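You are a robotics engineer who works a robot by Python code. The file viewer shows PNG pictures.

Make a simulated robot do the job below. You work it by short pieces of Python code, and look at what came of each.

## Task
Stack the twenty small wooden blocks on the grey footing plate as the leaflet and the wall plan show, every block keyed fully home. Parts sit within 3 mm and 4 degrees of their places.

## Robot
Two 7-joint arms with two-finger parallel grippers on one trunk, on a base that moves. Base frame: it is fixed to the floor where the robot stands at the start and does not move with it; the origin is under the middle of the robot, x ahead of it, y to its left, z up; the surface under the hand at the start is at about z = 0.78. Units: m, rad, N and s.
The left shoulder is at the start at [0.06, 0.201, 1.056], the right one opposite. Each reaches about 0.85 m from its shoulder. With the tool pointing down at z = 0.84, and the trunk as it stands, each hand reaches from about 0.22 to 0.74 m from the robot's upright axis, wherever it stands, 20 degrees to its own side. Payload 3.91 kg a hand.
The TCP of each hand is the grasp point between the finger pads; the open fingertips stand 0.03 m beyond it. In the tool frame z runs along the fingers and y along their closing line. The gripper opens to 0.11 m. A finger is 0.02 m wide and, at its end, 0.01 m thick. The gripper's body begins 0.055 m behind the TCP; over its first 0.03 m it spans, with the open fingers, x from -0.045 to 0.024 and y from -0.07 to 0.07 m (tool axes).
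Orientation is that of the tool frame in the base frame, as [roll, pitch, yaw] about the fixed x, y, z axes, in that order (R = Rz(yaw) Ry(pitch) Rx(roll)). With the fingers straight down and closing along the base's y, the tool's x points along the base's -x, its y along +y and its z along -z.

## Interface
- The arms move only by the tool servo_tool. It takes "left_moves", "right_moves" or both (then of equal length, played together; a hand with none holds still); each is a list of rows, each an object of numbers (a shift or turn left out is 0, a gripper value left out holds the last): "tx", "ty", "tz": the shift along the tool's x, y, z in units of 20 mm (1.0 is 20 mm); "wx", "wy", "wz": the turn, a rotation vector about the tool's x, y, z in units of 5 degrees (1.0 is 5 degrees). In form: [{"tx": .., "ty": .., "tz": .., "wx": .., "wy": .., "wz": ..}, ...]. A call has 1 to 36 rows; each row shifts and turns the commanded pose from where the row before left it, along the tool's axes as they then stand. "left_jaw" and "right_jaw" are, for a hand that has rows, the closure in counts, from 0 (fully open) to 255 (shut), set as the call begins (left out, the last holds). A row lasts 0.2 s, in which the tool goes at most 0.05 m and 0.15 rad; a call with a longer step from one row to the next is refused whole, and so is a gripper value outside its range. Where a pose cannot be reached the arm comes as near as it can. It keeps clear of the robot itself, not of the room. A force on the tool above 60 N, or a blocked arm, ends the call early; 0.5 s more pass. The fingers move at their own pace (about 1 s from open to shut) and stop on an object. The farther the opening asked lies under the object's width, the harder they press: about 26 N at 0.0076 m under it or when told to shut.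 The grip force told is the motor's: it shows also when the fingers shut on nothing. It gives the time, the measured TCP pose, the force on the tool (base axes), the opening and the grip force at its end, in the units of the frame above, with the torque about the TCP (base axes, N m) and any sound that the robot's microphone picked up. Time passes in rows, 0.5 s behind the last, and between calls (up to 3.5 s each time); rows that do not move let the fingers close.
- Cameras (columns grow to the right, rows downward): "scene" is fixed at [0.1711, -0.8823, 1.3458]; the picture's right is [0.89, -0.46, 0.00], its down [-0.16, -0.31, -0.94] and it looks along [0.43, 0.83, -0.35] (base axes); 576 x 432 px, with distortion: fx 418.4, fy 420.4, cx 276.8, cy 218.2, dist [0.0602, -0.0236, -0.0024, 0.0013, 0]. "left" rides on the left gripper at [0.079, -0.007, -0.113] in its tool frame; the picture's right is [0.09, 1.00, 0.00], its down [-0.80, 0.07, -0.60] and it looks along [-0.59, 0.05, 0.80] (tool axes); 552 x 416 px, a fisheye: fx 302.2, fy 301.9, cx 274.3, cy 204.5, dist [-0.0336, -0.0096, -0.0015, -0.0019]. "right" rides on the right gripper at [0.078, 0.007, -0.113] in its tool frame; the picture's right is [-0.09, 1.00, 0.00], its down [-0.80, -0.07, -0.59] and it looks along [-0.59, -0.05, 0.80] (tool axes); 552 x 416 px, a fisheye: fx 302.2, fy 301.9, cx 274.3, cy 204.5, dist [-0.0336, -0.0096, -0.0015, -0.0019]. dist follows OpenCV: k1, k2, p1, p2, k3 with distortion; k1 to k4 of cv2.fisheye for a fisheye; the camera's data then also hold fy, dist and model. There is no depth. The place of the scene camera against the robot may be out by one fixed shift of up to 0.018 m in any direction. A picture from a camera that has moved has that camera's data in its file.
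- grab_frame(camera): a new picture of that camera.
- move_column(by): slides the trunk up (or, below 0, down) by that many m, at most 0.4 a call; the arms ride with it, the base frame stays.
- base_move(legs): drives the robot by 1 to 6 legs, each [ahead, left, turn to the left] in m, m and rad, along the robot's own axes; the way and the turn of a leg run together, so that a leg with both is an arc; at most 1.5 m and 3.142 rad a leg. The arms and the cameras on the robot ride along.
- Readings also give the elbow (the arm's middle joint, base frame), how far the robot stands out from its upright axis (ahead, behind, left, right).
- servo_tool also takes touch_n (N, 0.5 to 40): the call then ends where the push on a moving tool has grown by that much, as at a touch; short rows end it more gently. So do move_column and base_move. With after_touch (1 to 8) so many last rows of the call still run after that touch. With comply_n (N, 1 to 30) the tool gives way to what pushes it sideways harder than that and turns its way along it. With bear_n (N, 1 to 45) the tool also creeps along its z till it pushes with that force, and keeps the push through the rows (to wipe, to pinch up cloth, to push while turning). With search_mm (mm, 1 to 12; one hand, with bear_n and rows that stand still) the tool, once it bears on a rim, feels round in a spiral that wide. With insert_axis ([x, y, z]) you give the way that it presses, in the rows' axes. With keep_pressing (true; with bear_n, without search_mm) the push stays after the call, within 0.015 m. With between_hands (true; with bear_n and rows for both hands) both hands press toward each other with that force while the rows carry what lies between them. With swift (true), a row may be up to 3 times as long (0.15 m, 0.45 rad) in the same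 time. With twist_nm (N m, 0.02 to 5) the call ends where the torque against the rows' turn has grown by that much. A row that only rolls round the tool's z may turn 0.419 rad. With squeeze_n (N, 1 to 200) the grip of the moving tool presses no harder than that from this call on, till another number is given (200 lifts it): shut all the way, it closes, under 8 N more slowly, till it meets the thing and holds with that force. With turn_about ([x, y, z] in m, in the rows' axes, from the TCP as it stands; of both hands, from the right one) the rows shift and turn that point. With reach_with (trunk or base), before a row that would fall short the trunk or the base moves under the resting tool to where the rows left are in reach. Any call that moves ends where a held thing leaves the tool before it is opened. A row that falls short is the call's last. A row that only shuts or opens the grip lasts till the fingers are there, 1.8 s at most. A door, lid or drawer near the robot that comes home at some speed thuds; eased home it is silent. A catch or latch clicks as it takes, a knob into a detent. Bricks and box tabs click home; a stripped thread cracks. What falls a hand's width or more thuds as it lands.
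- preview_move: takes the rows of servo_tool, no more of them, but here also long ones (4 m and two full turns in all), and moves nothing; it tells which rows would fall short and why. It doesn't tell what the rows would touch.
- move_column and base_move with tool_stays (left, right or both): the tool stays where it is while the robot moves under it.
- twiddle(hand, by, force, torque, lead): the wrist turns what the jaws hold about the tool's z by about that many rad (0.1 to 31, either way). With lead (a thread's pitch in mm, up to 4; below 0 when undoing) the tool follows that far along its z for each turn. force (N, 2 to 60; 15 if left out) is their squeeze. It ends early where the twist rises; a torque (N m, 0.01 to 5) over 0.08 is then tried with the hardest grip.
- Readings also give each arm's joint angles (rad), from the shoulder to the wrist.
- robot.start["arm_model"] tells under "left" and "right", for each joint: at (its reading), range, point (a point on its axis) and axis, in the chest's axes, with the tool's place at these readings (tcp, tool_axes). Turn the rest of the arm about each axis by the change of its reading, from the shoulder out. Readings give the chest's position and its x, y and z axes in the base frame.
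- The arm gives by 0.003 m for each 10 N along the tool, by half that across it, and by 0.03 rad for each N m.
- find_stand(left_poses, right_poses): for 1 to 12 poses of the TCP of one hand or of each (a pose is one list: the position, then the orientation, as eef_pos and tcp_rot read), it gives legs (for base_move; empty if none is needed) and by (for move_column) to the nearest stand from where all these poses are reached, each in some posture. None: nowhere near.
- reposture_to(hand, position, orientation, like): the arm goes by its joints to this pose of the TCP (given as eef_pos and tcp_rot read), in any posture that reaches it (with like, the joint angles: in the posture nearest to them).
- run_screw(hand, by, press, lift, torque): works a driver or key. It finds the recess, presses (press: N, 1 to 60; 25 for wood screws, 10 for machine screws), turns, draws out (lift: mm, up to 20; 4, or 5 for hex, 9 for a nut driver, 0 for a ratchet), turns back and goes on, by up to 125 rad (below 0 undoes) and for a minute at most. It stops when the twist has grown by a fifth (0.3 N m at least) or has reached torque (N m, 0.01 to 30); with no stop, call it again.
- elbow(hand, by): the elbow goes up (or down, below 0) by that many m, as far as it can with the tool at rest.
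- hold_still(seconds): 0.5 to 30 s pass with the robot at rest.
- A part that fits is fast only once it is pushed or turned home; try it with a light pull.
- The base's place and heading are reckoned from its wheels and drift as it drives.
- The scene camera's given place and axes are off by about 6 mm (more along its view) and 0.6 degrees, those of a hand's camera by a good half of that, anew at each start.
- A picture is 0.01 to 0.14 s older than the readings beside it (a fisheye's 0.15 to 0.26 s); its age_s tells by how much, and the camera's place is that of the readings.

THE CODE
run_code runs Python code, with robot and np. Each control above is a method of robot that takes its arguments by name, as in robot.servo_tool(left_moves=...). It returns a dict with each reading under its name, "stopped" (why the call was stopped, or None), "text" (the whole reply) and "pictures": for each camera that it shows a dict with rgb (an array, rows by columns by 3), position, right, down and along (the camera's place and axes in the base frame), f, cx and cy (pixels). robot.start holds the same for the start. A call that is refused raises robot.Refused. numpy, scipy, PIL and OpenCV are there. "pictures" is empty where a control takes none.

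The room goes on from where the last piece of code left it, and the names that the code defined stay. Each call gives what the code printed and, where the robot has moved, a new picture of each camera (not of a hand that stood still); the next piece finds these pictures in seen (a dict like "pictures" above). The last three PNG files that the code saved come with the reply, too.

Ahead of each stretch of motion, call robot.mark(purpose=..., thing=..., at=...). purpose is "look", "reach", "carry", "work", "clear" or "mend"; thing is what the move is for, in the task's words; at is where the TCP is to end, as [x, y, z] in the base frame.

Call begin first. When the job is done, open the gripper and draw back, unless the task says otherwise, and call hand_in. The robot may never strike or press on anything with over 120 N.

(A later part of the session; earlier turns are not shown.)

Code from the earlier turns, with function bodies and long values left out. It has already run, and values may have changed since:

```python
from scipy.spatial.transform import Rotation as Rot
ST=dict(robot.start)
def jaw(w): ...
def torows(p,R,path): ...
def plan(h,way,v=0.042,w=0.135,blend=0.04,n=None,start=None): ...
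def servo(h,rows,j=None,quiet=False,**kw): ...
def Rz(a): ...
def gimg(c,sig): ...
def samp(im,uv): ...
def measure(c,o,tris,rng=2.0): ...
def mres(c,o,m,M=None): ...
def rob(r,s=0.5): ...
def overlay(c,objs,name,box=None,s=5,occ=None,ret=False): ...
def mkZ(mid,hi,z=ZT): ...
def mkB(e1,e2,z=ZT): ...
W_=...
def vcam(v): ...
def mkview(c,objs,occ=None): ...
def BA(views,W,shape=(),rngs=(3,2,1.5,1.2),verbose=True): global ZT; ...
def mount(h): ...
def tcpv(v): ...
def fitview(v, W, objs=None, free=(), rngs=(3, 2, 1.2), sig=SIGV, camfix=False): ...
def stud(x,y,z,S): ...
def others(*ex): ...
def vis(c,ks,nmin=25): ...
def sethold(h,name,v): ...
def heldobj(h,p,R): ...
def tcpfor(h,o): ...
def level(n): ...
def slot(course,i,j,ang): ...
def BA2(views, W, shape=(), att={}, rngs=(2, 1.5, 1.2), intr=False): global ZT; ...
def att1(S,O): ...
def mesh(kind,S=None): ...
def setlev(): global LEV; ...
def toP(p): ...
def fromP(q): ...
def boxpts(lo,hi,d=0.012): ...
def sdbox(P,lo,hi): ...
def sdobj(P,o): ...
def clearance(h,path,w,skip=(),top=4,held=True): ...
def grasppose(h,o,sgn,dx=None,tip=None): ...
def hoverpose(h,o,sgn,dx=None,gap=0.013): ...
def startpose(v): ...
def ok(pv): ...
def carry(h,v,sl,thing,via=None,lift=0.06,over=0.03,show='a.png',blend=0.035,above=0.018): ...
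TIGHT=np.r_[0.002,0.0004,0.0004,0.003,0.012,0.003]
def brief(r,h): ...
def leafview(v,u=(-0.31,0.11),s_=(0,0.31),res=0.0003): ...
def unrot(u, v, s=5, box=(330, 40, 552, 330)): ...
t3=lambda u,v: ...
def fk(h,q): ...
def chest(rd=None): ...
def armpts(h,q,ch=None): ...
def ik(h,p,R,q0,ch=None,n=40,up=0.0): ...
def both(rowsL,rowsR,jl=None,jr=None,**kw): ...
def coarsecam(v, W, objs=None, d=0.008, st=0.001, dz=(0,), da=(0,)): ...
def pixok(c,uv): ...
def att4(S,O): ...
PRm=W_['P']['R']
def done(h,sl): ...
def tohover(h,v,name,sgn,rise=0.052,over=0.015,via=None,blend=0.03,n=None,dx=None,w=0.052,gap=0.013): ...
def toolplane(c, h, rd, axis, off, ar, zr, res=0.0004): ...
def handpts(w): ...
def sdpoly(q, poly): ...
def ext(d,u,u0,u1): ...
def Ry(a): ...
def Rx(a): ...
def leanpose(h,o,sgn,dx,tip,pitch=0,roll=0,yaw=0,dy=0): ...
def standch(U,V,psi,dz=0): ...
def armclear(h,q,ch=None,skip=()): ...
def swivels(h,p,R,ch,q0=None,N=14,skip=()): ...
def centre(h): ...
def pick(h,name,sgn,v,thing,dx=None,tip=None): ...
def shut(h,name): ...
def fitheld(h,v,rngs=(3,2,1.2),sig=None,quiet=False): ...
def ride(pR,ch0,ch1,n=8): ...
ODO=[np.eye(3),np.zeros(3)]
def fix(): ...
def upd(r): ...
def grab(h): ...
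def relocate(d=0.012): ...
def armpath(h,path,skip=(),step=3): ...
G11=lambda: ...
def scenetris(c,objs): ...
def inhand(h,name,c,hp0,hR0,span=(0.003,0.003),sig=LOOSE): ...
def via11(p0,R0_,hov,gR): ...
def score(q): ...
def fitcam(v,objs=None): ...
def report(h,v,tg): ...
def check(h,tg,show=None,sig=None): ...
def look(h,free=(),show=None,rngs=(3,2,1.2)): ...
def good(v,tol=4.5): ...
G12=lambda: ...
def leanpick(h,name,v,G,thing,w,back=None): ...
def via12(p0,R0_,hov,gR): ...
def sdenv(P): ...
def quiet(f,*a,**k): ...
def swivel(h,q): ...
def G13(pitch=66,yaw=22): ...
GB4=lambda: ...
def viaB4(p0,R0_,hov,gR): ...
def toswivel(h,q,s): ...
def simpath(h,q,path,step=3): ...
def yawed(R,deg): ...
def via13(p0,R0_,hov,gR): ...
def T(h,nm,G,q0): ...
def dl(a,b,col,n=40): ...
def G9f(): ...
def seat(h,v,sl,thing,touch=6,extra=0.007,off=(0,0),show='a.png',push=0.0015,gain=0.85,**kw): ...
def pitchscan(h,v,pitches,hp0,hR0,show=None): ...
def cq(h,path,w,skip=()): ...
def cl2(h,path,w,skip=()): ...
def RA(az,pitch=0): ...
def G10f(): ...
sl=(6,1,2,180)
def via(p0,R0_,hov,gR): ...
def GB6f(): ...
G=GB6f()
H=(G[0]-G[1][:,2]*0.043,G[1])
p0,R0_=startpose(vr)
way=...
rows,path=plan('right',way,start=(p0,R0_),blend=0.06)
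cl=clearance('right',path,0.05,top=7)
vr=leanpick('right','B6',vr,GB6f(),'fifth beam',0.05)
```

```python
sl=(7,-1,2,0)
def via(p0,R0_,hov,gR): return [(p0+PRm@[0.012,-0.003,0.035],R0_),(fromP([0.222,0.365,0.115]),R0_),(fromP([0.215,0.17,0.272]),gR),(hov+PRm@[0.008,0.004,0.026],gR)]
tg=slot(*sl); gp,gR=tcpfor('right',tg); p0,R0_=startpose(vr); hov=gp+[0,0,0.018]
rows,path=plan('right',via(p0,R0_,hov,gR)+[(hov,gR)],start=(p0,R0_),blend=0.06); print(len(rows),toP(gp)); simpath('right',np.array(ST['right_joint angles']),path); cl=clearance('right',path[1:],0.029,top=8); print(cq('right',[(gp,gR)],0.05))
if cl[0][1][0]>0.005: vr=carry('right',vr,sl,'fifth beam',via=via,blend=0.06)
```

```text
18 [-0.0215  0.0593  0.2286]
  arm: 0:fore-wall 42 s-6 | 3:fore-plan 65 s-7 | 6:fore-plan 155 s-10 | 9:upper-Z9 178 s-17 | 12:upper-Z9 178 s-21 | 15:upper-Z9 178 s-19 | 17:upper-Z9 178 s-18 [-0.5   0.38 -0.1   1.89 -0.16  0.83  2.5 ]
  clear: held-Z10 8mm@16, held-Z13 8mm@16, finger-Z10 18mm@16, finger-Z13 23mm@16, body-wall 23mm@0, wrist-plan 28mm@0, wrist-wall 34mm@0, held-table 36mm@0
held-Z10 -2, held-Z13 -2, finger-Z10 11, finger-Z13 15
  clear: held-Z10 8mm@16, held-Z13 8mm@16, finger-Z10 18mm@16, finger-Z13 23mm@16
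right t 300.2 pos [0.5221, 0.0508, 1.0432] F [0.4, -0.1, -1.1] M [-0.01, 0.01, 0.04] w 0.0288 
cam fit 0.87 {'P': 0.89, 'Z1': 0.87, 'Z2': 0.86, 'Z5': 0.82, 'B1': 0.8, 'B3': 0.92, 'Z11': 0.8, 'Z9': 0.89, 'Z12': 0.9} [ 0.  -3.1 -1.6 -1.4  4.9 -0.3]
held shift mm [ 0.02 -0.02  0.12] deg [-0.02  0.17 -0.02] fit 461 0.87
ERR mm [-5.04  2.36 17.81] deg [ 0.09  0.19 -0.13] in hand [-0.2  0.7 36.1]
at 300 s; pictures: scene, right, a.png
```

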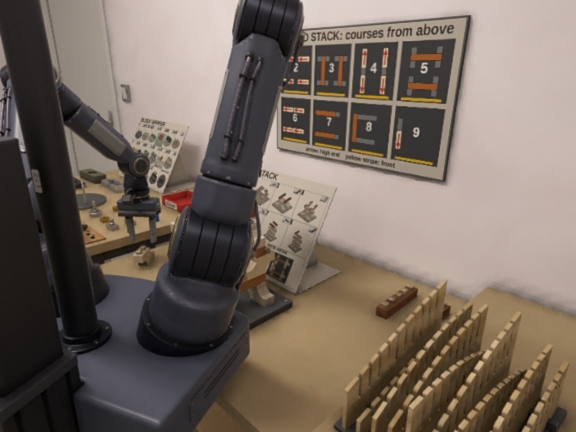

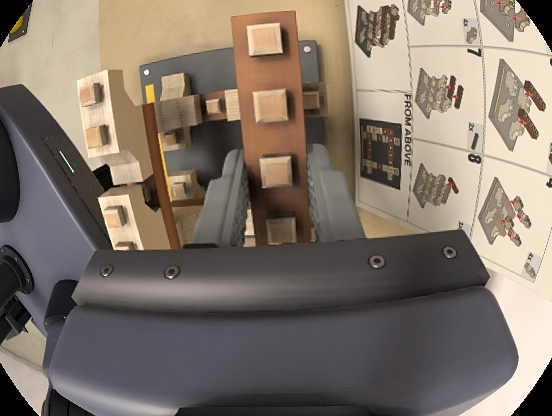

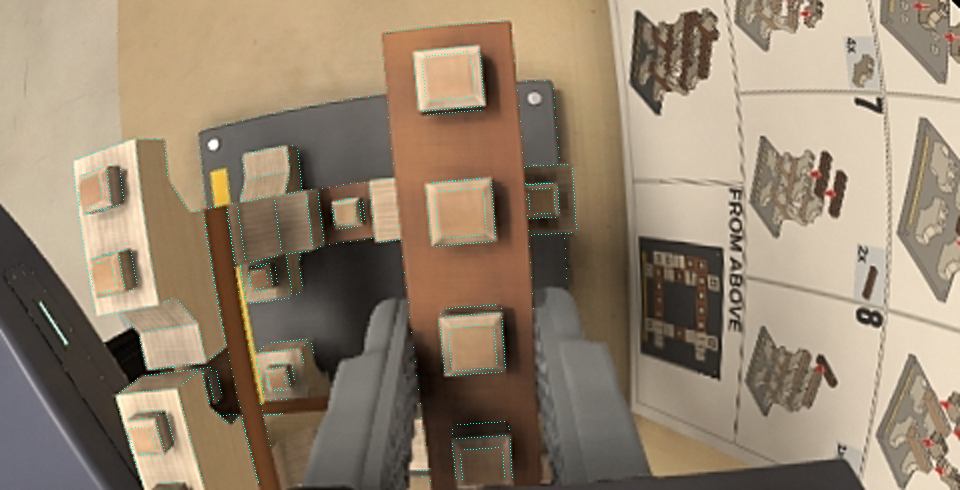

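```python
vr=seat('right',vr,sl,'key the fifth beam home',touch=4,comply_n=1.5,push=0.001,gain=0.92)
```

```text
right t 302.3 pos [0.5223, 0.0471, 1.0337] F [-1.0, -0.5, 0.2] M [-0.02, -0.01, -0.04] w 0.0288 
   | a touch in row 6; it went on from row 12
cam fit 0.85 {'P': 0.87, 'Z1': 0.82, 'Z2': 0.88, 'Z5': 0.78, 'B1': 0.75, 'B3': 0.85, 'Z11': 0.82, 'Z9': 0.86, 'Z12': 0.91} [ 0.3 -3.2 -2.   0.9  3.9  0.9]
held shift mm [-0.01  0.    0.02] deg [-0.01  0.02  0.02] fit 456 0.87
ERR mm [-0.78 -0.11  7.9 ] deg [0.02 0.16 0.36] in hand [-0.2  0.7 36.1]
at 302 s; pictures: scene, right, a.png
```

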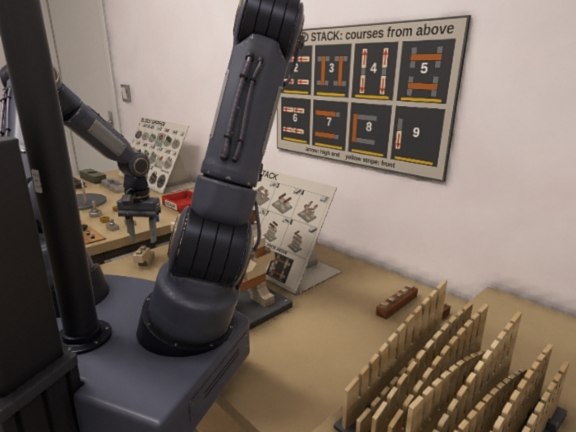

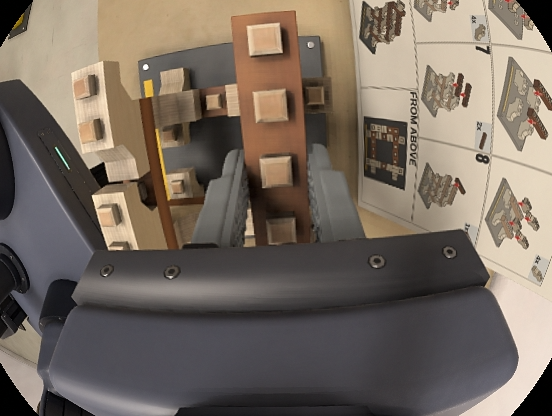

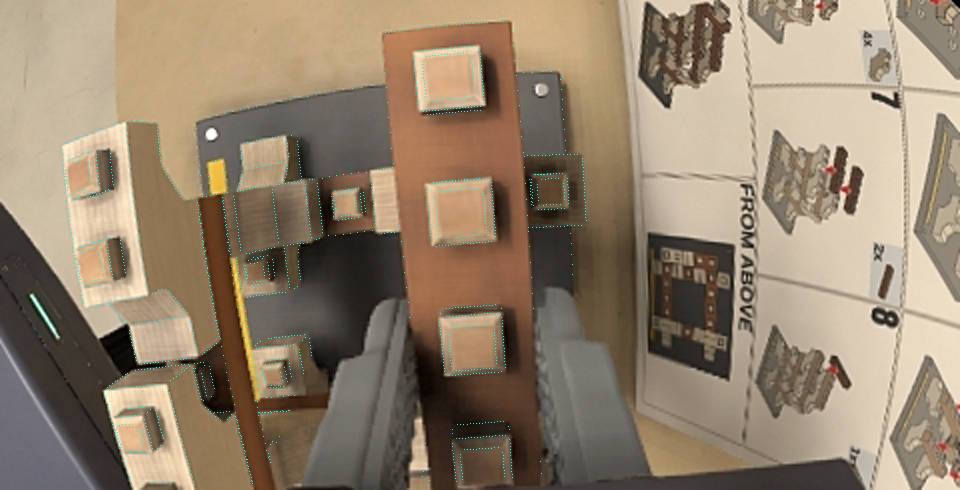

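```python
vr=seat('right',vr,sl,'key the fifth beam home',touch=4.5,comply_n=1.5,push=0.001,gain=0.7)
```

```text
right t 304.2 pos [0.5217, 0.0475, 1.025] F [0.7, -0.1, 1.4] M [-0.12, -0.05, 0.05] w 0.0288 
   | a touch in row 6; it went on from row 8
cam fit 0.85 {'P': 0.88, 'Z1': 0.87, 'Z2': 0.86, 'Z5': 0.75, 'B1': 0.77, 'B3': 0.84, 'Z11': 0.83, 'Z9': 0.85, 'Z12': 0.87} [-0.7 -2.3 -0.1 -0.6  2.5 -0. ]
held shift mm [-0.    0.    0.03] deg [-0.01 -0.01  0.03] fit 452 0.88
ERR mm [-0.61  0.24  0.07] deg [-0.01  0.01 -0.16] in hand [-0.2  0.7 36.2]
at 304 s; pictures: scene, right, a.png
```

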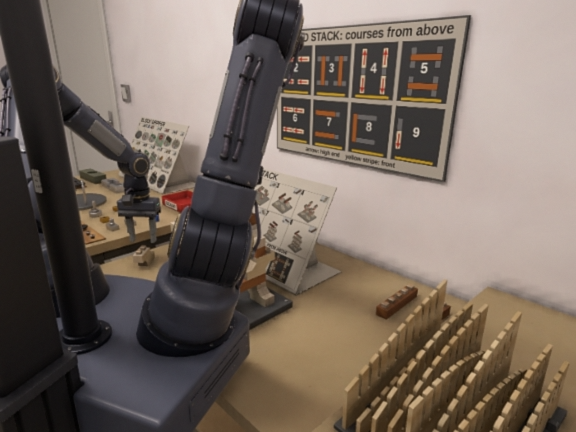

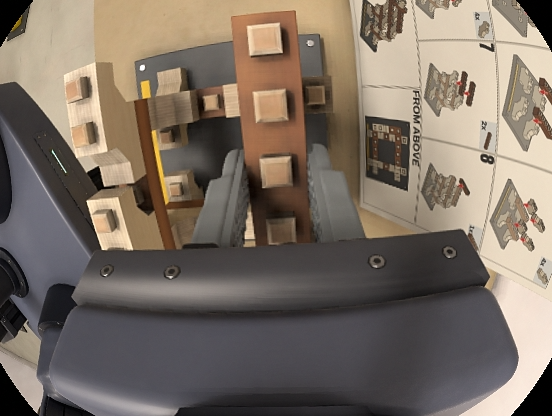

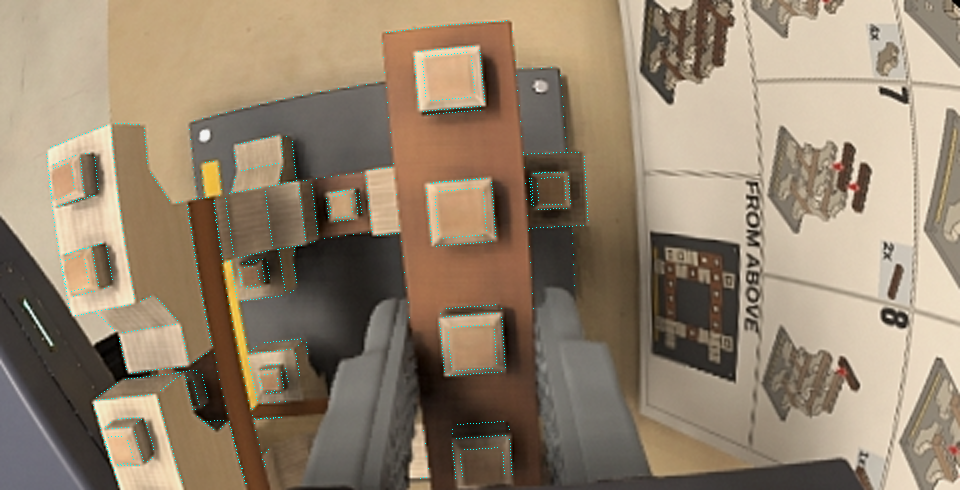

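```python
done('right',sl)
def via(p0,R0_,hp,hR): return [(p0+PRm@[0.008,0,0.052],R0_),(fromP([0.17,0.14,0.275]),RA(-135,6)),(hp+PRm@[-0.005,-0.01,0.05],hR)]
rows,hp=tohover('right',vr,'B5',-1,via=via,blend=0.05,w=0.05)
if ok(robot.preview_move(right_moves=rows)):
    robot.mark(purpose='reach',thing='sixth beam',at=hp.tolist())
    r=servo('right',[{},{}]+rows,jaw(0.05)); vr=look('right',['B5'],'a.png')
```

```text
clear: finger-B6 10mm@0, finger-Z10 20mm@0, finger-B5 22mm@16, finger-Z13 25mm@0
right t 309.1 pos [0.8546, -0.1937, 0.8549] F [-0.9, 0.1, -0.2] M [0.01, 0.01, 0.01] w 0.0497 
cam fit 0.78 {'B7': 0.82, 'B5': 0.75} [ 1.3 -0.7  0.8 -0.5  2.5 -4.7]
  B5 fit (500, 0.79) shift mm [0.5 0.4 0. ] deg -0.0
at 309 s; pictures: scene, right, a.png
```

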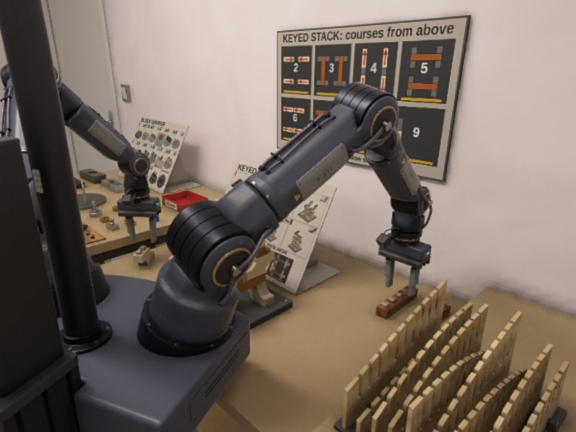

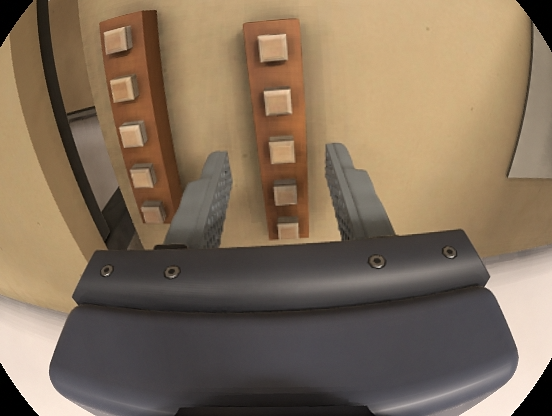

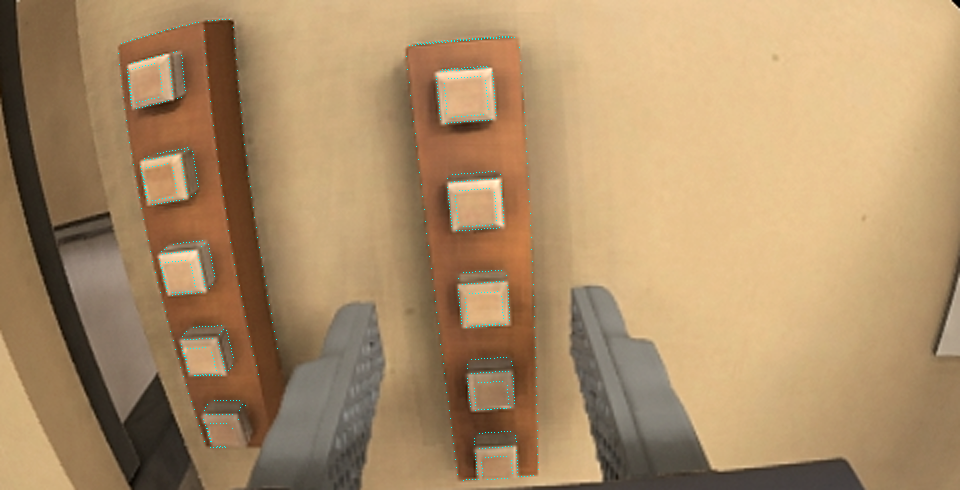

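```python
vr=pick('right','B5',-1,vr,'sixth beam',tip=0.005)
if vr and vr['q']>0.68:
    sl=(7,-1,-2,180)
    def via(p0,R0_,hov,gR): return [(p0+PRm@[-0.004,-0.01,0.06],R0_),(fromP([0.19,0.04,0.272]),RA(-25)),(hov+PRm@[0.008,0.002,0.026],gR)]
    tg=slot(*sl); gp,gR=tcpfor('right',tg); p0,R0_=startpose(vr); hov=gp+[0,0,0.018]; print((PRm.T@gR).round(2))
    rows,path=plan('right',via(p0,R0_,hov,gR)+[(hov,gR)],start=(p0,R0_),blend=0.06); simpath('right',np.array(ST['right_joint angles']),path); cl=clearance('right',path[1:],0.029,top=8)
    if cl[0][1][0]>0.005: vr=carry('right',vr,sl,'sixth beam',via=via,blend=0.06)
```

```text
clear: finger-table 5mm@5, finger-B5 9mm@2, finger-B7 34mm@5, body-B5 57mm@5
right t 311.2 pos [0.854, -0.1927, 0.817] F [0.0, 0.3, -0.7] M [-0.01, 0.01, 0.02] w 0.0497 
right t 312.2 pos [0.8542, -0.1926, 0.8172] F [-1.6, 0.1, 2.7] M [0.01, -0.17, -0.02] w 0.0289 
{'B7': (469, 0.85)} [ 0.9  1.   0.2  0.1  1.  -1.1]
in hand [-1.3  0.7 35.8] quality 0.81
[[ 1.  0. -0.]
 [ 0. -1.  0.]
 [-0. -0. -1.]]
  arm: 0:fore-plan 118 s-12 | 3:fore-leaflet 162 s-16 | 6:upper-Z9 179 s-20 | 9:upper-Z9 179 s-24 | 12:upper-Z9 179 s-24 | 15:upper-Z9 179 s-28 | 17:upper-Z9 179 s-29 [-0.37  0.45  0.52  1.98 -0.5   1.1   0.03]
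  clear: held-Z9 8mm@16, held-Z2 8mm@16, finger-Z9 19mm@16, finger-Z2 21mm@16, held-B6 26mm@11, held-table 38mm@0, held-Z10 41mm@11, finger-table 44mm@0
  clear: held-Z9 8mm@16, held-Z2 8mm@16, finger-Z9 19mm@16, finger-Z2 21mm@16
right t 316.9 pos [0.406, 0.0249, 1.0467] F [0.4, -0.5, -0.9] M [0.01, 0.01, 0.02] w 0.0289 
cam fit 0.81 {'P': 1.0, 'Z4': 0.84, 'Z6': 0.82, 'B1': 0.81, 'B2': 0.78, 'Z11': 0.87, 'Z9': 0.39, 'Z7': 0.86, 'Z8': 0.89, 'B4': 0.89, 'B6': 0.81, 'Z12': 0.85, 'Z13': 0.59, 'Z10': 0.8} [-0.5  1.   1.2 -2.4 -0.9 -3.3]
held shift mm [-0.04 -0.01 -0.17] deg [ 0.   -0.04  0.05] fit 480 0.83
ERR mm [-3.75  1.64 18.56] deg [-0.23  0.08 -0.06] in hand [-1.4  0.7 35.7]
at 317 s; pictures: scene, right, a.png
```

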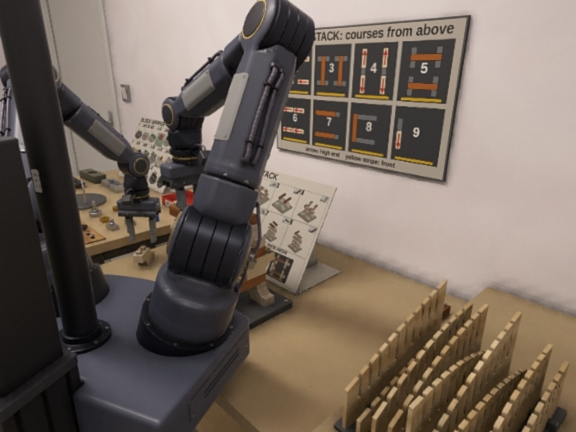

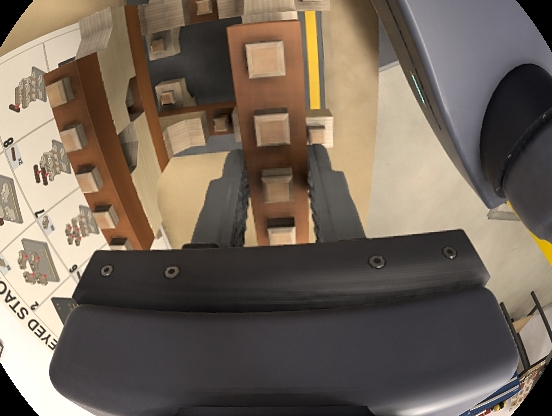

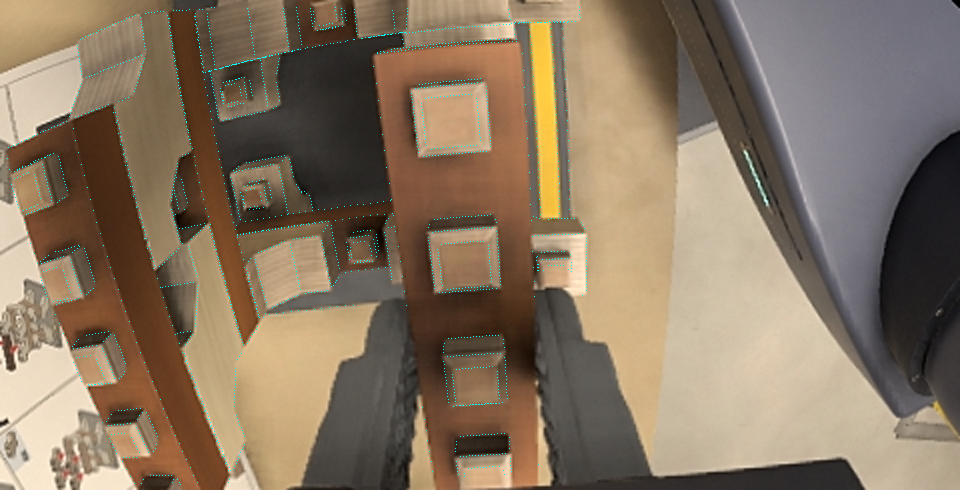

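```python
vr=seat('right',vr,sl,'key the sixth beam home',touch=4.5,comply_n=1.5,push=0.001,gain=0.95)
```

```text
right t 318.9 pos [0.4062, 0.0224, 1.0342] F [0.0, 0.0, 0.8] M [-0.03, 0.05, -0.01] w 0.0289 
   | a touch in row 6; it went on from row 12
cam fit 0.80 {'P': 0.97, 'Z4': 0.9, 'Z6': 0.8, 'B1': 0.83, 'B2': 0.66, 'Z11': 0.91, 'Z9': 0.7, 'Z7': 0.81, 'Z8': 0.55, 'B4': 0.87, 'B6': 0.85, 'Z12': 0.87, 'Z13': 0.68, 'Z10': 0.71} [-2.1 -0.4  1.  -1.2 -1.5 -4.7]
held shift mm [-0.19  0.01  0.11] deg [-0.   -0.21 -0.01] fit 475 0.82
ERR mm [-0.11  0.23  8.01] deg [ 0.26 -0.19  0.  ] in hand [-1.6  0.7 35.8]
at 319 s; pictures: scene, right, a.png
```

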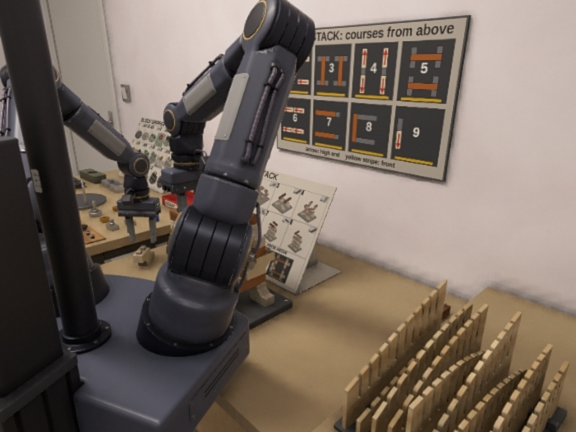

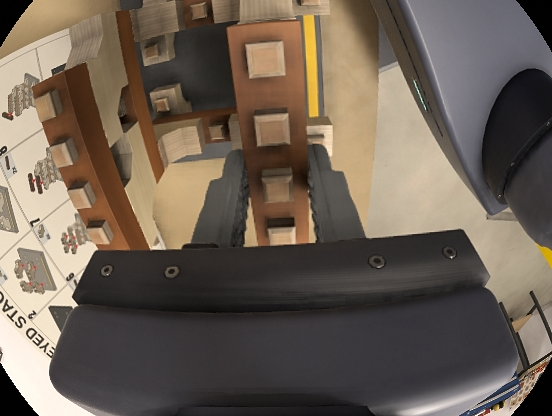

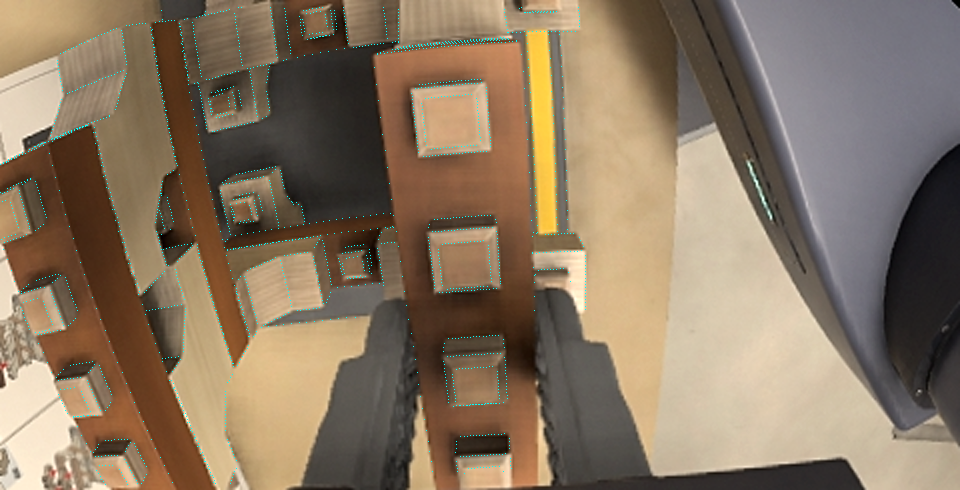

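```python
vr=seat('right',vr,sl,'key the sixth beam home',touch=4.5,comply_n=1.5,push=0.001,gain=0.5)
```

```text
right t 320.1 pos [0.406, 0.0226, 1.034] F [-0.1, -1.0, -0.7] M [-0.01, -0.04, 0.02] w 0.0289 
   | a touch in row 2; it went on from row 8
cam fit 0.80 {'P': 0.99, 'Z4': 0.82, 'Z6': 0.82, 'B1': 0.81, 'B2': 0.72, 'Z11': 0.86, 'Z9': 0.86, 'Z7': 0.88, 'Z8': 0.61, 'B4': 0.84, 'B6': 0.88, 'Z12': 0.83, 'Z13': 0.6, 'Z10': 0.65} [-1.8  0.9  0.  -1.3 -1.5 -4.9]
held shift mm [ 0.01 -0.01  0.  ] deg [ 0.01 -0.   -0.01] fit 471 0.83
ERR mm [0.02 0.41 7.6 ] deg [ 0.53 -0.13  0.01] in hand [-1.6  0.7 35.8]
at 320 s; pictures: scene, a.png
```

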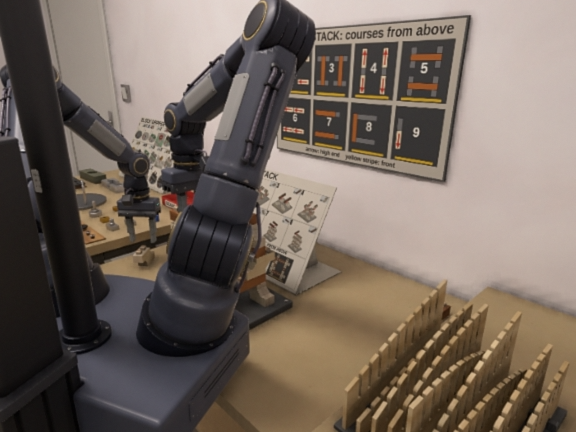

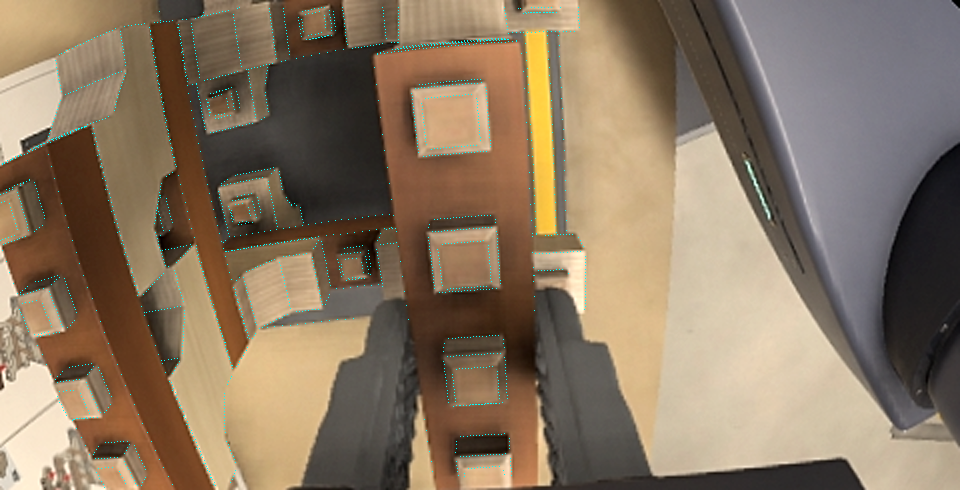

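```python
tg=slot(*sl); tg2=dict(tg,p=tg['p']+PRm@np.array([0.0003,0.0002,0]),R=Rz(np.radians(0.2))@tg['R']); p0,R0_=startpose(vr); gp,gR=tcpfor('right',tg2)
rows=torows(p0,R0_,[(np.r_[gp[:2],p0[2]],gR)])+[{}]*7; print(rows[0])
robot.mark(purpose='work',thing='key the sixth beam home',at=gp.tolist())
r=servo('right',rows,bear_n=5,comply_n=1.2); print(r['text'][-500:])
vr=check('right',tg,'a.png',sig=TIGHT)
```

```text
{'tx': 0.0098, 'ty': 0.02654, 'tz': 0.00022, 'wx': 0.1052, 'wy': 0.02743, 'wz': -0.03862}
right t 321.9 pos [0.4048, 0.0216, 1.0262] F [-0.9, -1.8, 4.2] M [0.01, 0.07, 0.01] w 0.0289 
ght_gripper_force: 26.1
right_joint angles: [-0.356, 0.483, 0.515, 2.011, -0.536, 1.047, 0.059]
right_elbow: [0.4968, -0.2378, 1.386]
right joints allow a turn about the tool's z of: [3.84, -3.665]
trunk travel left (down, up): [-0.531, 0.059]
robot x, y, heading: [0.1722, -0.1825, 0.712]
stands out: [0.516, 0.287, 0.431, 0.326]
chest position: [0.1723, -0.1785, 1.0862]
chest axes: [[0.7589, 0.6512, -0.0016], [-0.6512, 0.7589, -0.0005], [0.0008, 0.0014, 1.0]]
stops so far: 1, the hardest at 99 N
cam fit 0.78 {'P': 0.99, 'Z4': 0.81, 'Z6': 0.8, 'B1': 0.78, 'B2': 0.69, 'Z11': 0.72, 'Z9': 0.79, 'Z7': 0.79, 'Z8': 0.73, 'B4': 0.85, 'B6': 0.81, 'Z12': 0.84, 'Z13': 0.59, 'Z10': 0.68} [-1.   0.1  1.5 -1.3  0.1 -4.6]
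held shift mm [-0.41 -0.03  0.27] deg [ 0.01 -0.5  -0.01] fit 465 0.8
ERR mm [-0.61  0.38 -0.77] deg [-0.17 -0.7  -0.09] in hand [-2.   0.7 36. ]
at 322 s; pictures: scene, right, a.png
```

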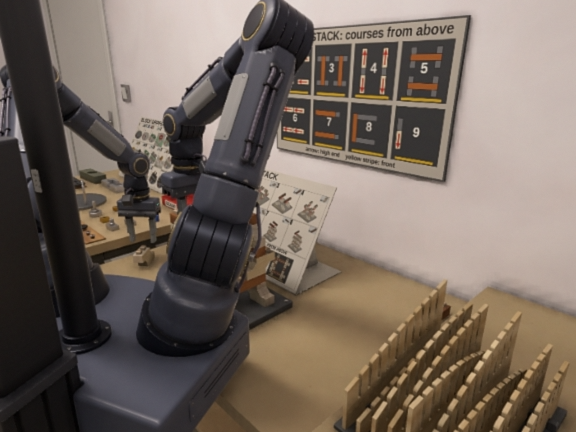

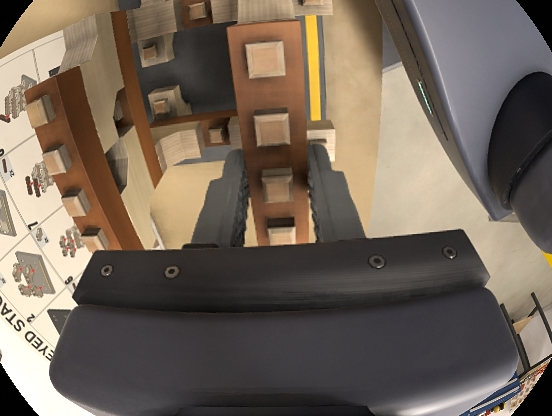

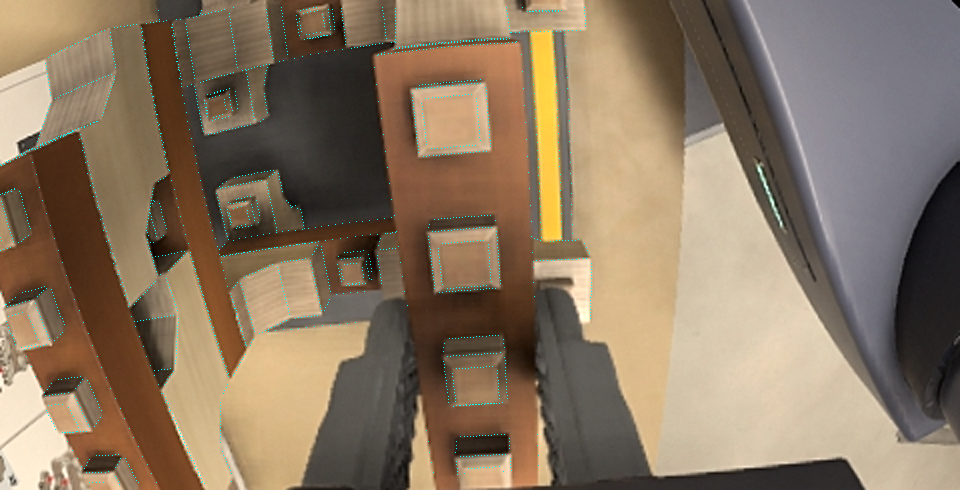

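```python
done('right',sl)
def via(p0,R0_,hp,hR): return [(p0+PRm@[0.002,0,0.055],R0_),(fromP([0.20,0.05,0.275]),RA(-35)),(hp+PRm@[-0.012,-0.015,0.055],hR)]
rows,hp=tohover('right',vr,'B7',-1,via=via,blend=0.05,w=0.05)
if ok(robot.preview_move(right_moves=rows)):
    robot.mark(purpose='reach',thing='seventh beam',at=hp.tolist())
    r=servo('right',[{},{}]+rows,jaw(0.05)); vr=look('right',['B7'],'a.png')
```

```text
clear: finger-B5 9mm@0, finger-Z9 20mm@0, finger-Z2 21mm@0, finger-B7 22mm@18
right t 328.0 pos [0.8597, -0.2837, 0.8565] F [-0.9, 0.5, 0.1] M [-0.04, -0.01, -0.01] w 0.0497 
cam fit 0.77 {'B7': 0.77} [-0.3  0.2  0.4 -0.2 -0.  -0.5]
  B7 fit (482, 0.78) shift mm [-0.2  0.4  0. ] deg -0.0
at 328 s; pictures: scene, right, a.png
```

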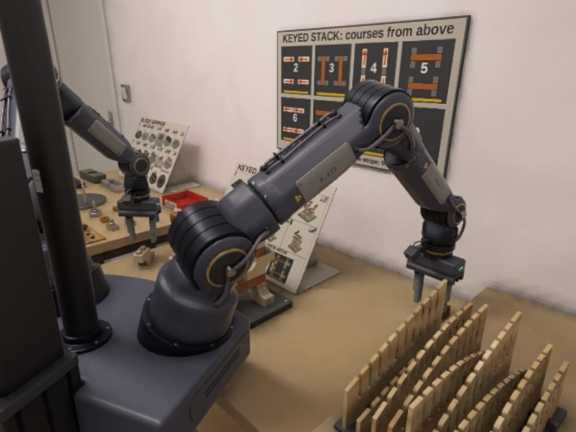

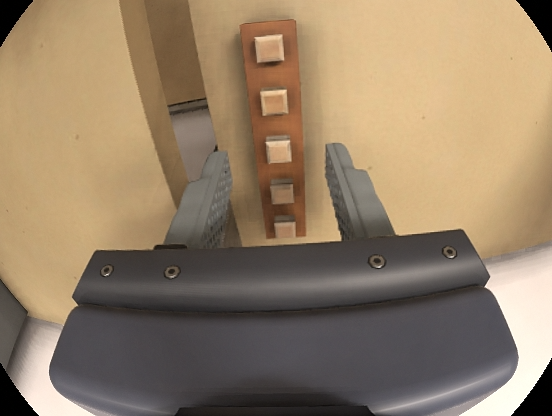

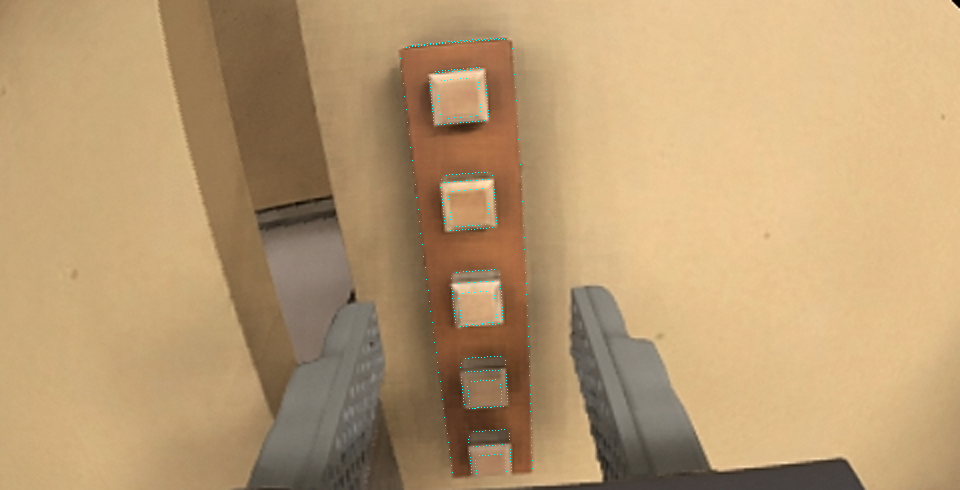

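```python
vr=pick('right','B7',-1,vr,'seventh beam',tip=0.005)
if vr and vr['q']>0.68:
    sl=(8,-3,0,90)
    tg=slot(*sl); gp,gR=tcpfor('right',tg); p0,R0_=startpose(vr); hov=gp+[0,0,0.018]+PRm@[0.003,-0.0015,0]; print((PRm.T@gR).round(2))
    way=[(p0+PRm@[-0.006,-0.008,0.06],R0_),(fromP([0.20,0.075,0.30]),gR),(hov+PRm@[0.008,0.001,0.026],gR),(hov,gR)]
    rows,path=plan('right',way,start=(p0,R0_),blend=0.06); simpath('right',np.array(ST['right_joint angles']),path); cl=clearance('right',path[1:],0.029,top=8)
    if cl[0][1][0]>0.005 and ok(robot.preview_move(right_moves=rows)):
        robot.mark(purpose='carry',thing='seventh beam',at=hov.tolist()); r=servo('right',rows); vr=check('right',tg,'a.png',sig=TIGHT)
```

```text
clear: finger-table 5mm@5, finger-B7 9mm@3, finger-sideR 25mm@3, body-sideR 34mm@5
right t 330.4 pos [0.8612, -0.2815, 0.8178] F [0.1, -0.2, 0.1] M [-0.03, 0.0, 0.03] w 0.0497 
right t 331.6 pos [0.8613, -0.2813, 0.8181] F [-0.4, 0.8, 0.0] M [0.0, -0.03, 0.02] w 0.0289 
in hand [-0.9  0.8 36.6] quality 0.76
[[ 0.01 -1.    0.  ]
 [-1.   -0.01  0.  ]
 [-0.   -0.   -1.  ]]
  arm: 0:fore-rack 84 s-9 | 3:fore-rack 174 s-11 | 6:upper-Z9 180 s-16 | 9:upper-Z9 180 s-23 | 12:upper-Z9 180 s-25 | 15:upper-Z9 180 s-25 | 18:upper-Z9 180 s-25 | 19:upper-Z9 180 s-25 [-0.52  0.58  0.27  1.66 -0.42  1.21  1.39]
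  clear: held-B6 9mm@18, held-B5 9mm@18, held-Z13 32mm@18, held-Z2 32mm@18, held-table 39mm@0, body-rack 41mm@0, finger-B5 42mm@18, finger-B6 44mm@13
right t 336.6 pos [0.4443, 0.0911, 1.0697] F [0.2, 0.3, -0.7] M [-0.02, 0.0, 0.01] w 0.0289 
cam fit 0.80 {'P': 0.86, 'Z1': 1.0, 'Z2': 0.68, 'Z4': 0.71, 'Z3': 0.8, 'Z5': 0.92, 'Z6': 0.84, 'B2': 0.82, 'B3': 0.54, 'Z11': 0.55, 'Z9': 0.97, 'Z7': 0.85, 'Z8': 0.84, 'B4': 0.88, 'B5': 0.82, 'B6': 0.83, 'Z10': 0.69} [ 1.4 -1.5 -0.7 -3.5  3.7 -1.2]
held shift mm [-0.18 -0.07  0.  ] deg [-0.   -0.23  0.03] fit 484 0.76
ERR mm [ 3.31 -3.29 19.22] deg [ 0.25 -0.83  0.46] in hand [-1.1  0.7 36.6]
at 337 s; pictures: scene, right, a.png
```

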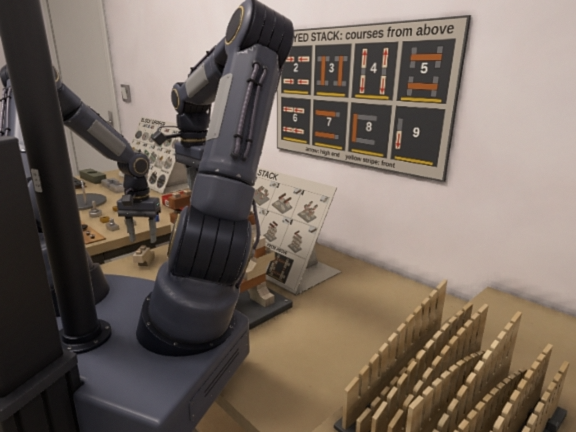

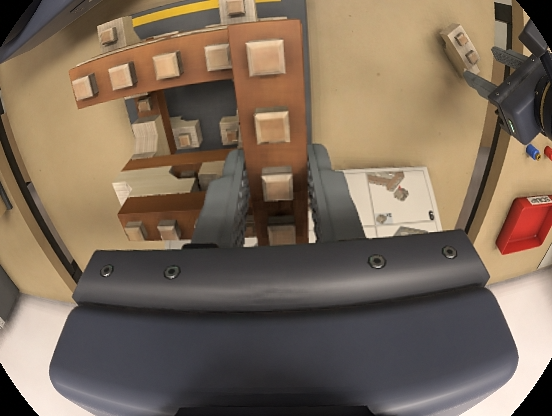

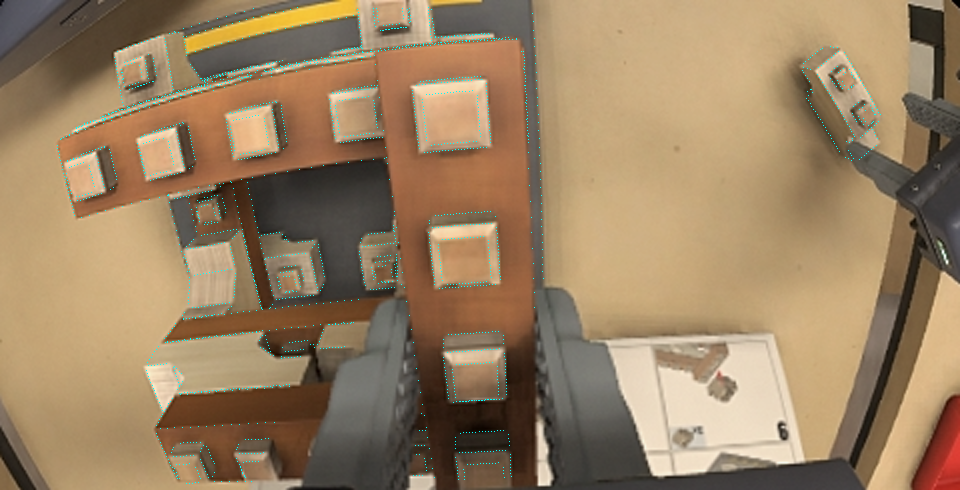

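```python
def fitobj(v,name,sig=np.r_[0.0008,0.0008,0.0008,0.006,0.006,0.006],rngs=(2,1.5,1.2),o0=None):
    c=vcam(v); o0=o0 or W_[name]; x=np.zeros(6); M=mesh(o0['k'])
    def ob(x): return dict(o0,p=o0['p']+PRm@x[:3],R=Rot.from_rotvec(PRm@x[3:]).as_matrix()@o0['R'])
    for rng in rngs:
        o=ob(x); m=measure(c,o,scenetris(c,[o]+[W_[k] for k in W_ if k!=name]),rng)
        if m is None or len(m['w'])<15: return None
        f=lambda x:np.r_[rob(mres(c,ob(x),m,M),0.25*rng)*m['w']/0.8,x/sig]
        for it in range(4):
            r0=f(x); J=np.stack([(f(x+np.eye(6)[i]*1e-6)-r0)/1e-6 for i in range(6)],1); x=x-np.linalg.solve(J.T@J,J.T@r0)
    r=mres(c,ob(x),m,M); sd=np.sqrt(np.diag(np.linalg.inv(J.T@J)))
    print(' ',name,'mm',(x[:3]*1000).round(2),'deg',np.degrees(x[3:]).round(2),'n',len(r),'q',round(float((np.abs(r)<0.6).sum()/m['N']),2),'sd',(sd[:3]*1000).round(2)); return x
for n in('B5','B6','Z10','Z9','B4','Z7','Z8'): 
    fitobj(vr,n); fitobj(vr,n,sig=np.r_[0.001,0.001,0.0001,0.0005,0.0005,0.006])
```

```text
B5 mm [ 0.15  0.05 -0.32] deg [ 0.21 -0.08  0.06] n 427 q 0.81 sd [0.17 0.11 0.31]
  B5 mm [-0.01 -0.06 -0.02] deg [0.  0.  0.1] n 426 q 0.82 sd [0.08 0.07 0.09]
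  B6 mm [ 0.06 -0.03  0.02] deg [ 0.11 -0.02  0.01] n 133 q 0.87 sd [0.39 0.42 0.52]
  B6 mm [ 0.07 -0.04  0.  ] deg [ 0.   -0.    0.01] n 136 q 0.84 sd [0.22 0.21 0.1 ]
  Z10 mm [ 0.05 -0.22  0.4 ] deg [-0.34  0.05 -0.18] n 98 q 0.88 sd [0.43 0.37 0.58]
  Z10 mm [0.29 0.1  0.01] deg [-0.    0.   -0.22] n 99 q 0.82 sd [0.26 0.17 0.1 ]
  Z9 mm [-0.02  0.36  0.01] deg [ 0.05 -0.01 -0.02] n 54 q 0.8 sd [0.79 0.14 0.8 ]
  Z9 mm [-0.01  0.37  0.  ] deg [ 0.   -0.   -0.02] n 54 q 0.78 sd [0.97 0.14 0.1 ]
  B4 mm [ 0.04 -0.02  0.09] deg [-0.16 -0.01  0.06] n 73 q 0.89 sd [0.56 0.37 0.66]
  B4 mm [0.1  0.08 0.  ] deg [-0.   -0.    0.07] n 73 q 0.88 sd [0.55 0.19 0.1 ]
  Z7 mm [-0.07 -0.12  0.02] deg [-0.03  0.06  0.03] n 95 q 0.84 sd [0.36 0.34 0.68]
  Z7 mm [-0.05 -0.1   0.  ] deg [-0.    0.    0.04] n 95 q 0.84 sd [0.23 0.2  0.1 ]
  Z8 mm [ 0.05 -0.22  0.05] deg [ 0.01 -0.01 -0.01] n 105 q 0.84 sd [0.42 0.23 0.61]
  Z8 mm [ 0.06 -0.23  0.  ] deg [ 0.   -0.   -0.01] n 105 q 0.85 sd [0.23 0.17 0.1 ]
at 337 s; pictures: none, as the robot has not moved
```

```python
def lower(h,v,sl,zs,thing,touch=2,gain=1.0,rgain=1.0,off=(0,0),show='a.png',**kw):
    tg=slot(*sl); tg2=dict(tg,p=tg['p']+PRm@np.r_[off,0]); p0,R0_=startpose(v); gp,gR=tcpfor(h,tg2)
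    gp=gp+np.r_[(p0-gp)[:2]*(1-gain),0]; gR=(Rot.from_matrix(R0_)*Rot.from_rotvec(Rot.from_matrix(R0_.T@gR).as_rotvec()*rgain)).as_matrix()
    rows=torows(p0,R0_,[(gp+[0,0,z],gR) for z in zs]); robot.mark(purpose='work',thing=thing,at=(gp+[0,0,max(zs[-1],0)]).tolist())
    r=servo(h,rows,touch_n=touch,**kw); return check(h,tg,show,sig=TIGHT)
vr=lower('right',vr,sl,[0.0165,0.0145,0.013],'key the seventh beam home',gain=0.95)
```

```text
right t 337.5 pos [0.4469, 0.0943, 1.0643] F [-0.2, 0.3, 0.3] M [0.01, 0.01, -0.01] w 0.0289 
cam fit 0.76 {'P': 0.99, 'Z1': 1.0, 'Z2': 0.5, 'Z4': 0.83, 'Z3': 0.76, 'Z5': 0.92, 'Z6': 0.79, 'B2': 0.83, 'B3': 0.84, 'Z11': 0.73, 'Z9': 0.63, 'Z7': 0.86, 'Z8': 0.88, 'B4': 0.91, 'B5': 0.66, 'B6': 0.82, 'Z10': 0.68} [-0.5  0.9 -1.3 -1.5  5.   0.3]
held shift mm [ 0.24 -0.01 -0.19] deg [0.   0.22 0.02] fit 469 0.73
ERR mm [ 2.14  0.61 14.21] deg [ 0.16  0.23 -0.12] in hand [-0.9  0.7 36.4]
at 338 s; pictures: scene, right, a.png
```

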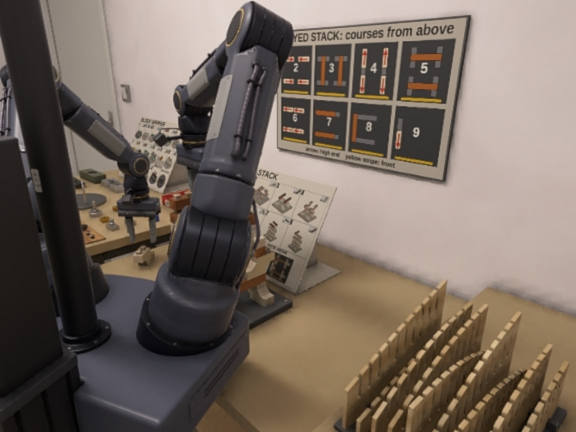

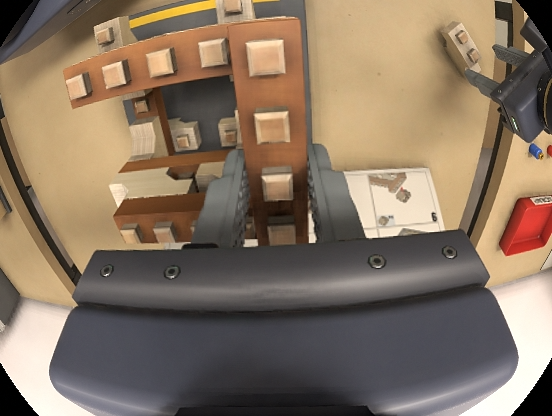

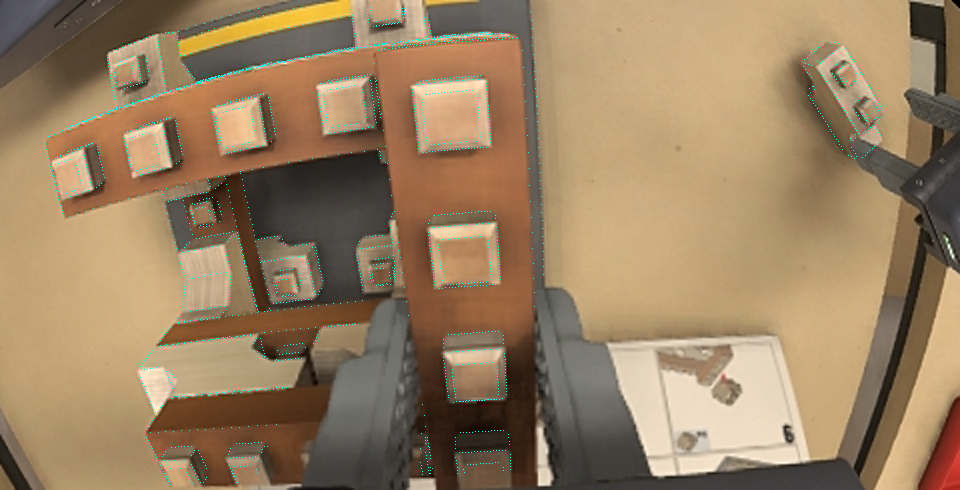

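```python
tg=slot(*sl)
for i in range(2):
    vr=check('right',tg,'a.png',sig=TIGHT); fitobj(vr,'B5'); fitobj(vr,'B6')
print(PRm.T@(ODO[0]@np.array([2.6,3.2,-5.4])))
overlay(vcam(vr),list(W_.values()),'a.png',box=(55,0,320,200),s=5)
```

```text
cam fit 0.76 {'P': 0.99, 'Z1': 1.0, 'Z2': 0.48, 'Z4': 0.81, 'Z3': 0.76, 'Z5': 0.92, 'Z6': 0.79, 'B2': 0.84, 'B3': 0.84, 'Z11': 0.73, 'Z9': 0.62, 'Z7': 0.85, 'Z8': 0.89, 'B4': 0.91, 'B5': 0.65, 'B6': 0.82, 'Z10': 0.69} [-0.5  0.8 -1.3 -1.5  5.   0.2]
held shift mm [ 0.18  0.01 -0.29] deg [-0.    0.04  0.01] fit 465 0.72
ERR mm [ 2.12  0.41 14.51] deg [ 0.16  0.27 -0.13] in hand [-0.7  0.7 36.1]
  B5 mm [ 0.36  0.42 -0.78] deg [ 0.12 -0.05  0.08] n 447 q 0.74 sd [0.24 0.13 0.4 ]
  B6 mm [-0.15 -0.02 -0.  ] deg [0.12 0.04 0.05] n 141 q 0.87 sd [0.28 0.36 0.46]
cam fit 0.76 {'P': 0.99, 'Z1': 1.0, 'Z2': 0.46, 'Z4': 0.81, 'Z3': 0.77, 'Z5': 0.92, 'Z6': 0.8, 'B2': 0.83, 'B3': 0.82, 'Z11': 0.73, 'Z9': 0.61, 'Z7': 0.86, 'Z8': 0.9, 'B4': 0.91, 'B5': 0.66, 'B6': 0.83, 'Z10': 0.69} [-0.5  0.8 -1.3 -1.5  5.1  0.2]
held shift mm [ 0.03  0.01 -0.12] deg [-0.   -0.02 -0.  ] fit 468 0.71
ERR mm [ 2.11  0.37 14.64] deg [ 0.17  0.25 -0.12] in hand [-0.7  0.7 36. ]
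  B5 mm [ 0.31  0.34 -0.69] deg [ 0.02 -0.03  0.1 ] n 448 q 0.74 sd [0.24 0.14 0.4 ]
  B6 mm [-0.15 -0.01 -0.02] deg [0.12 0.05 0.05] n 141 q 0.87 sd [0.28 0.36 0.46]
[-2.3474  3.3897 -5.4   ]
at 338 s; pictures: a.png
```

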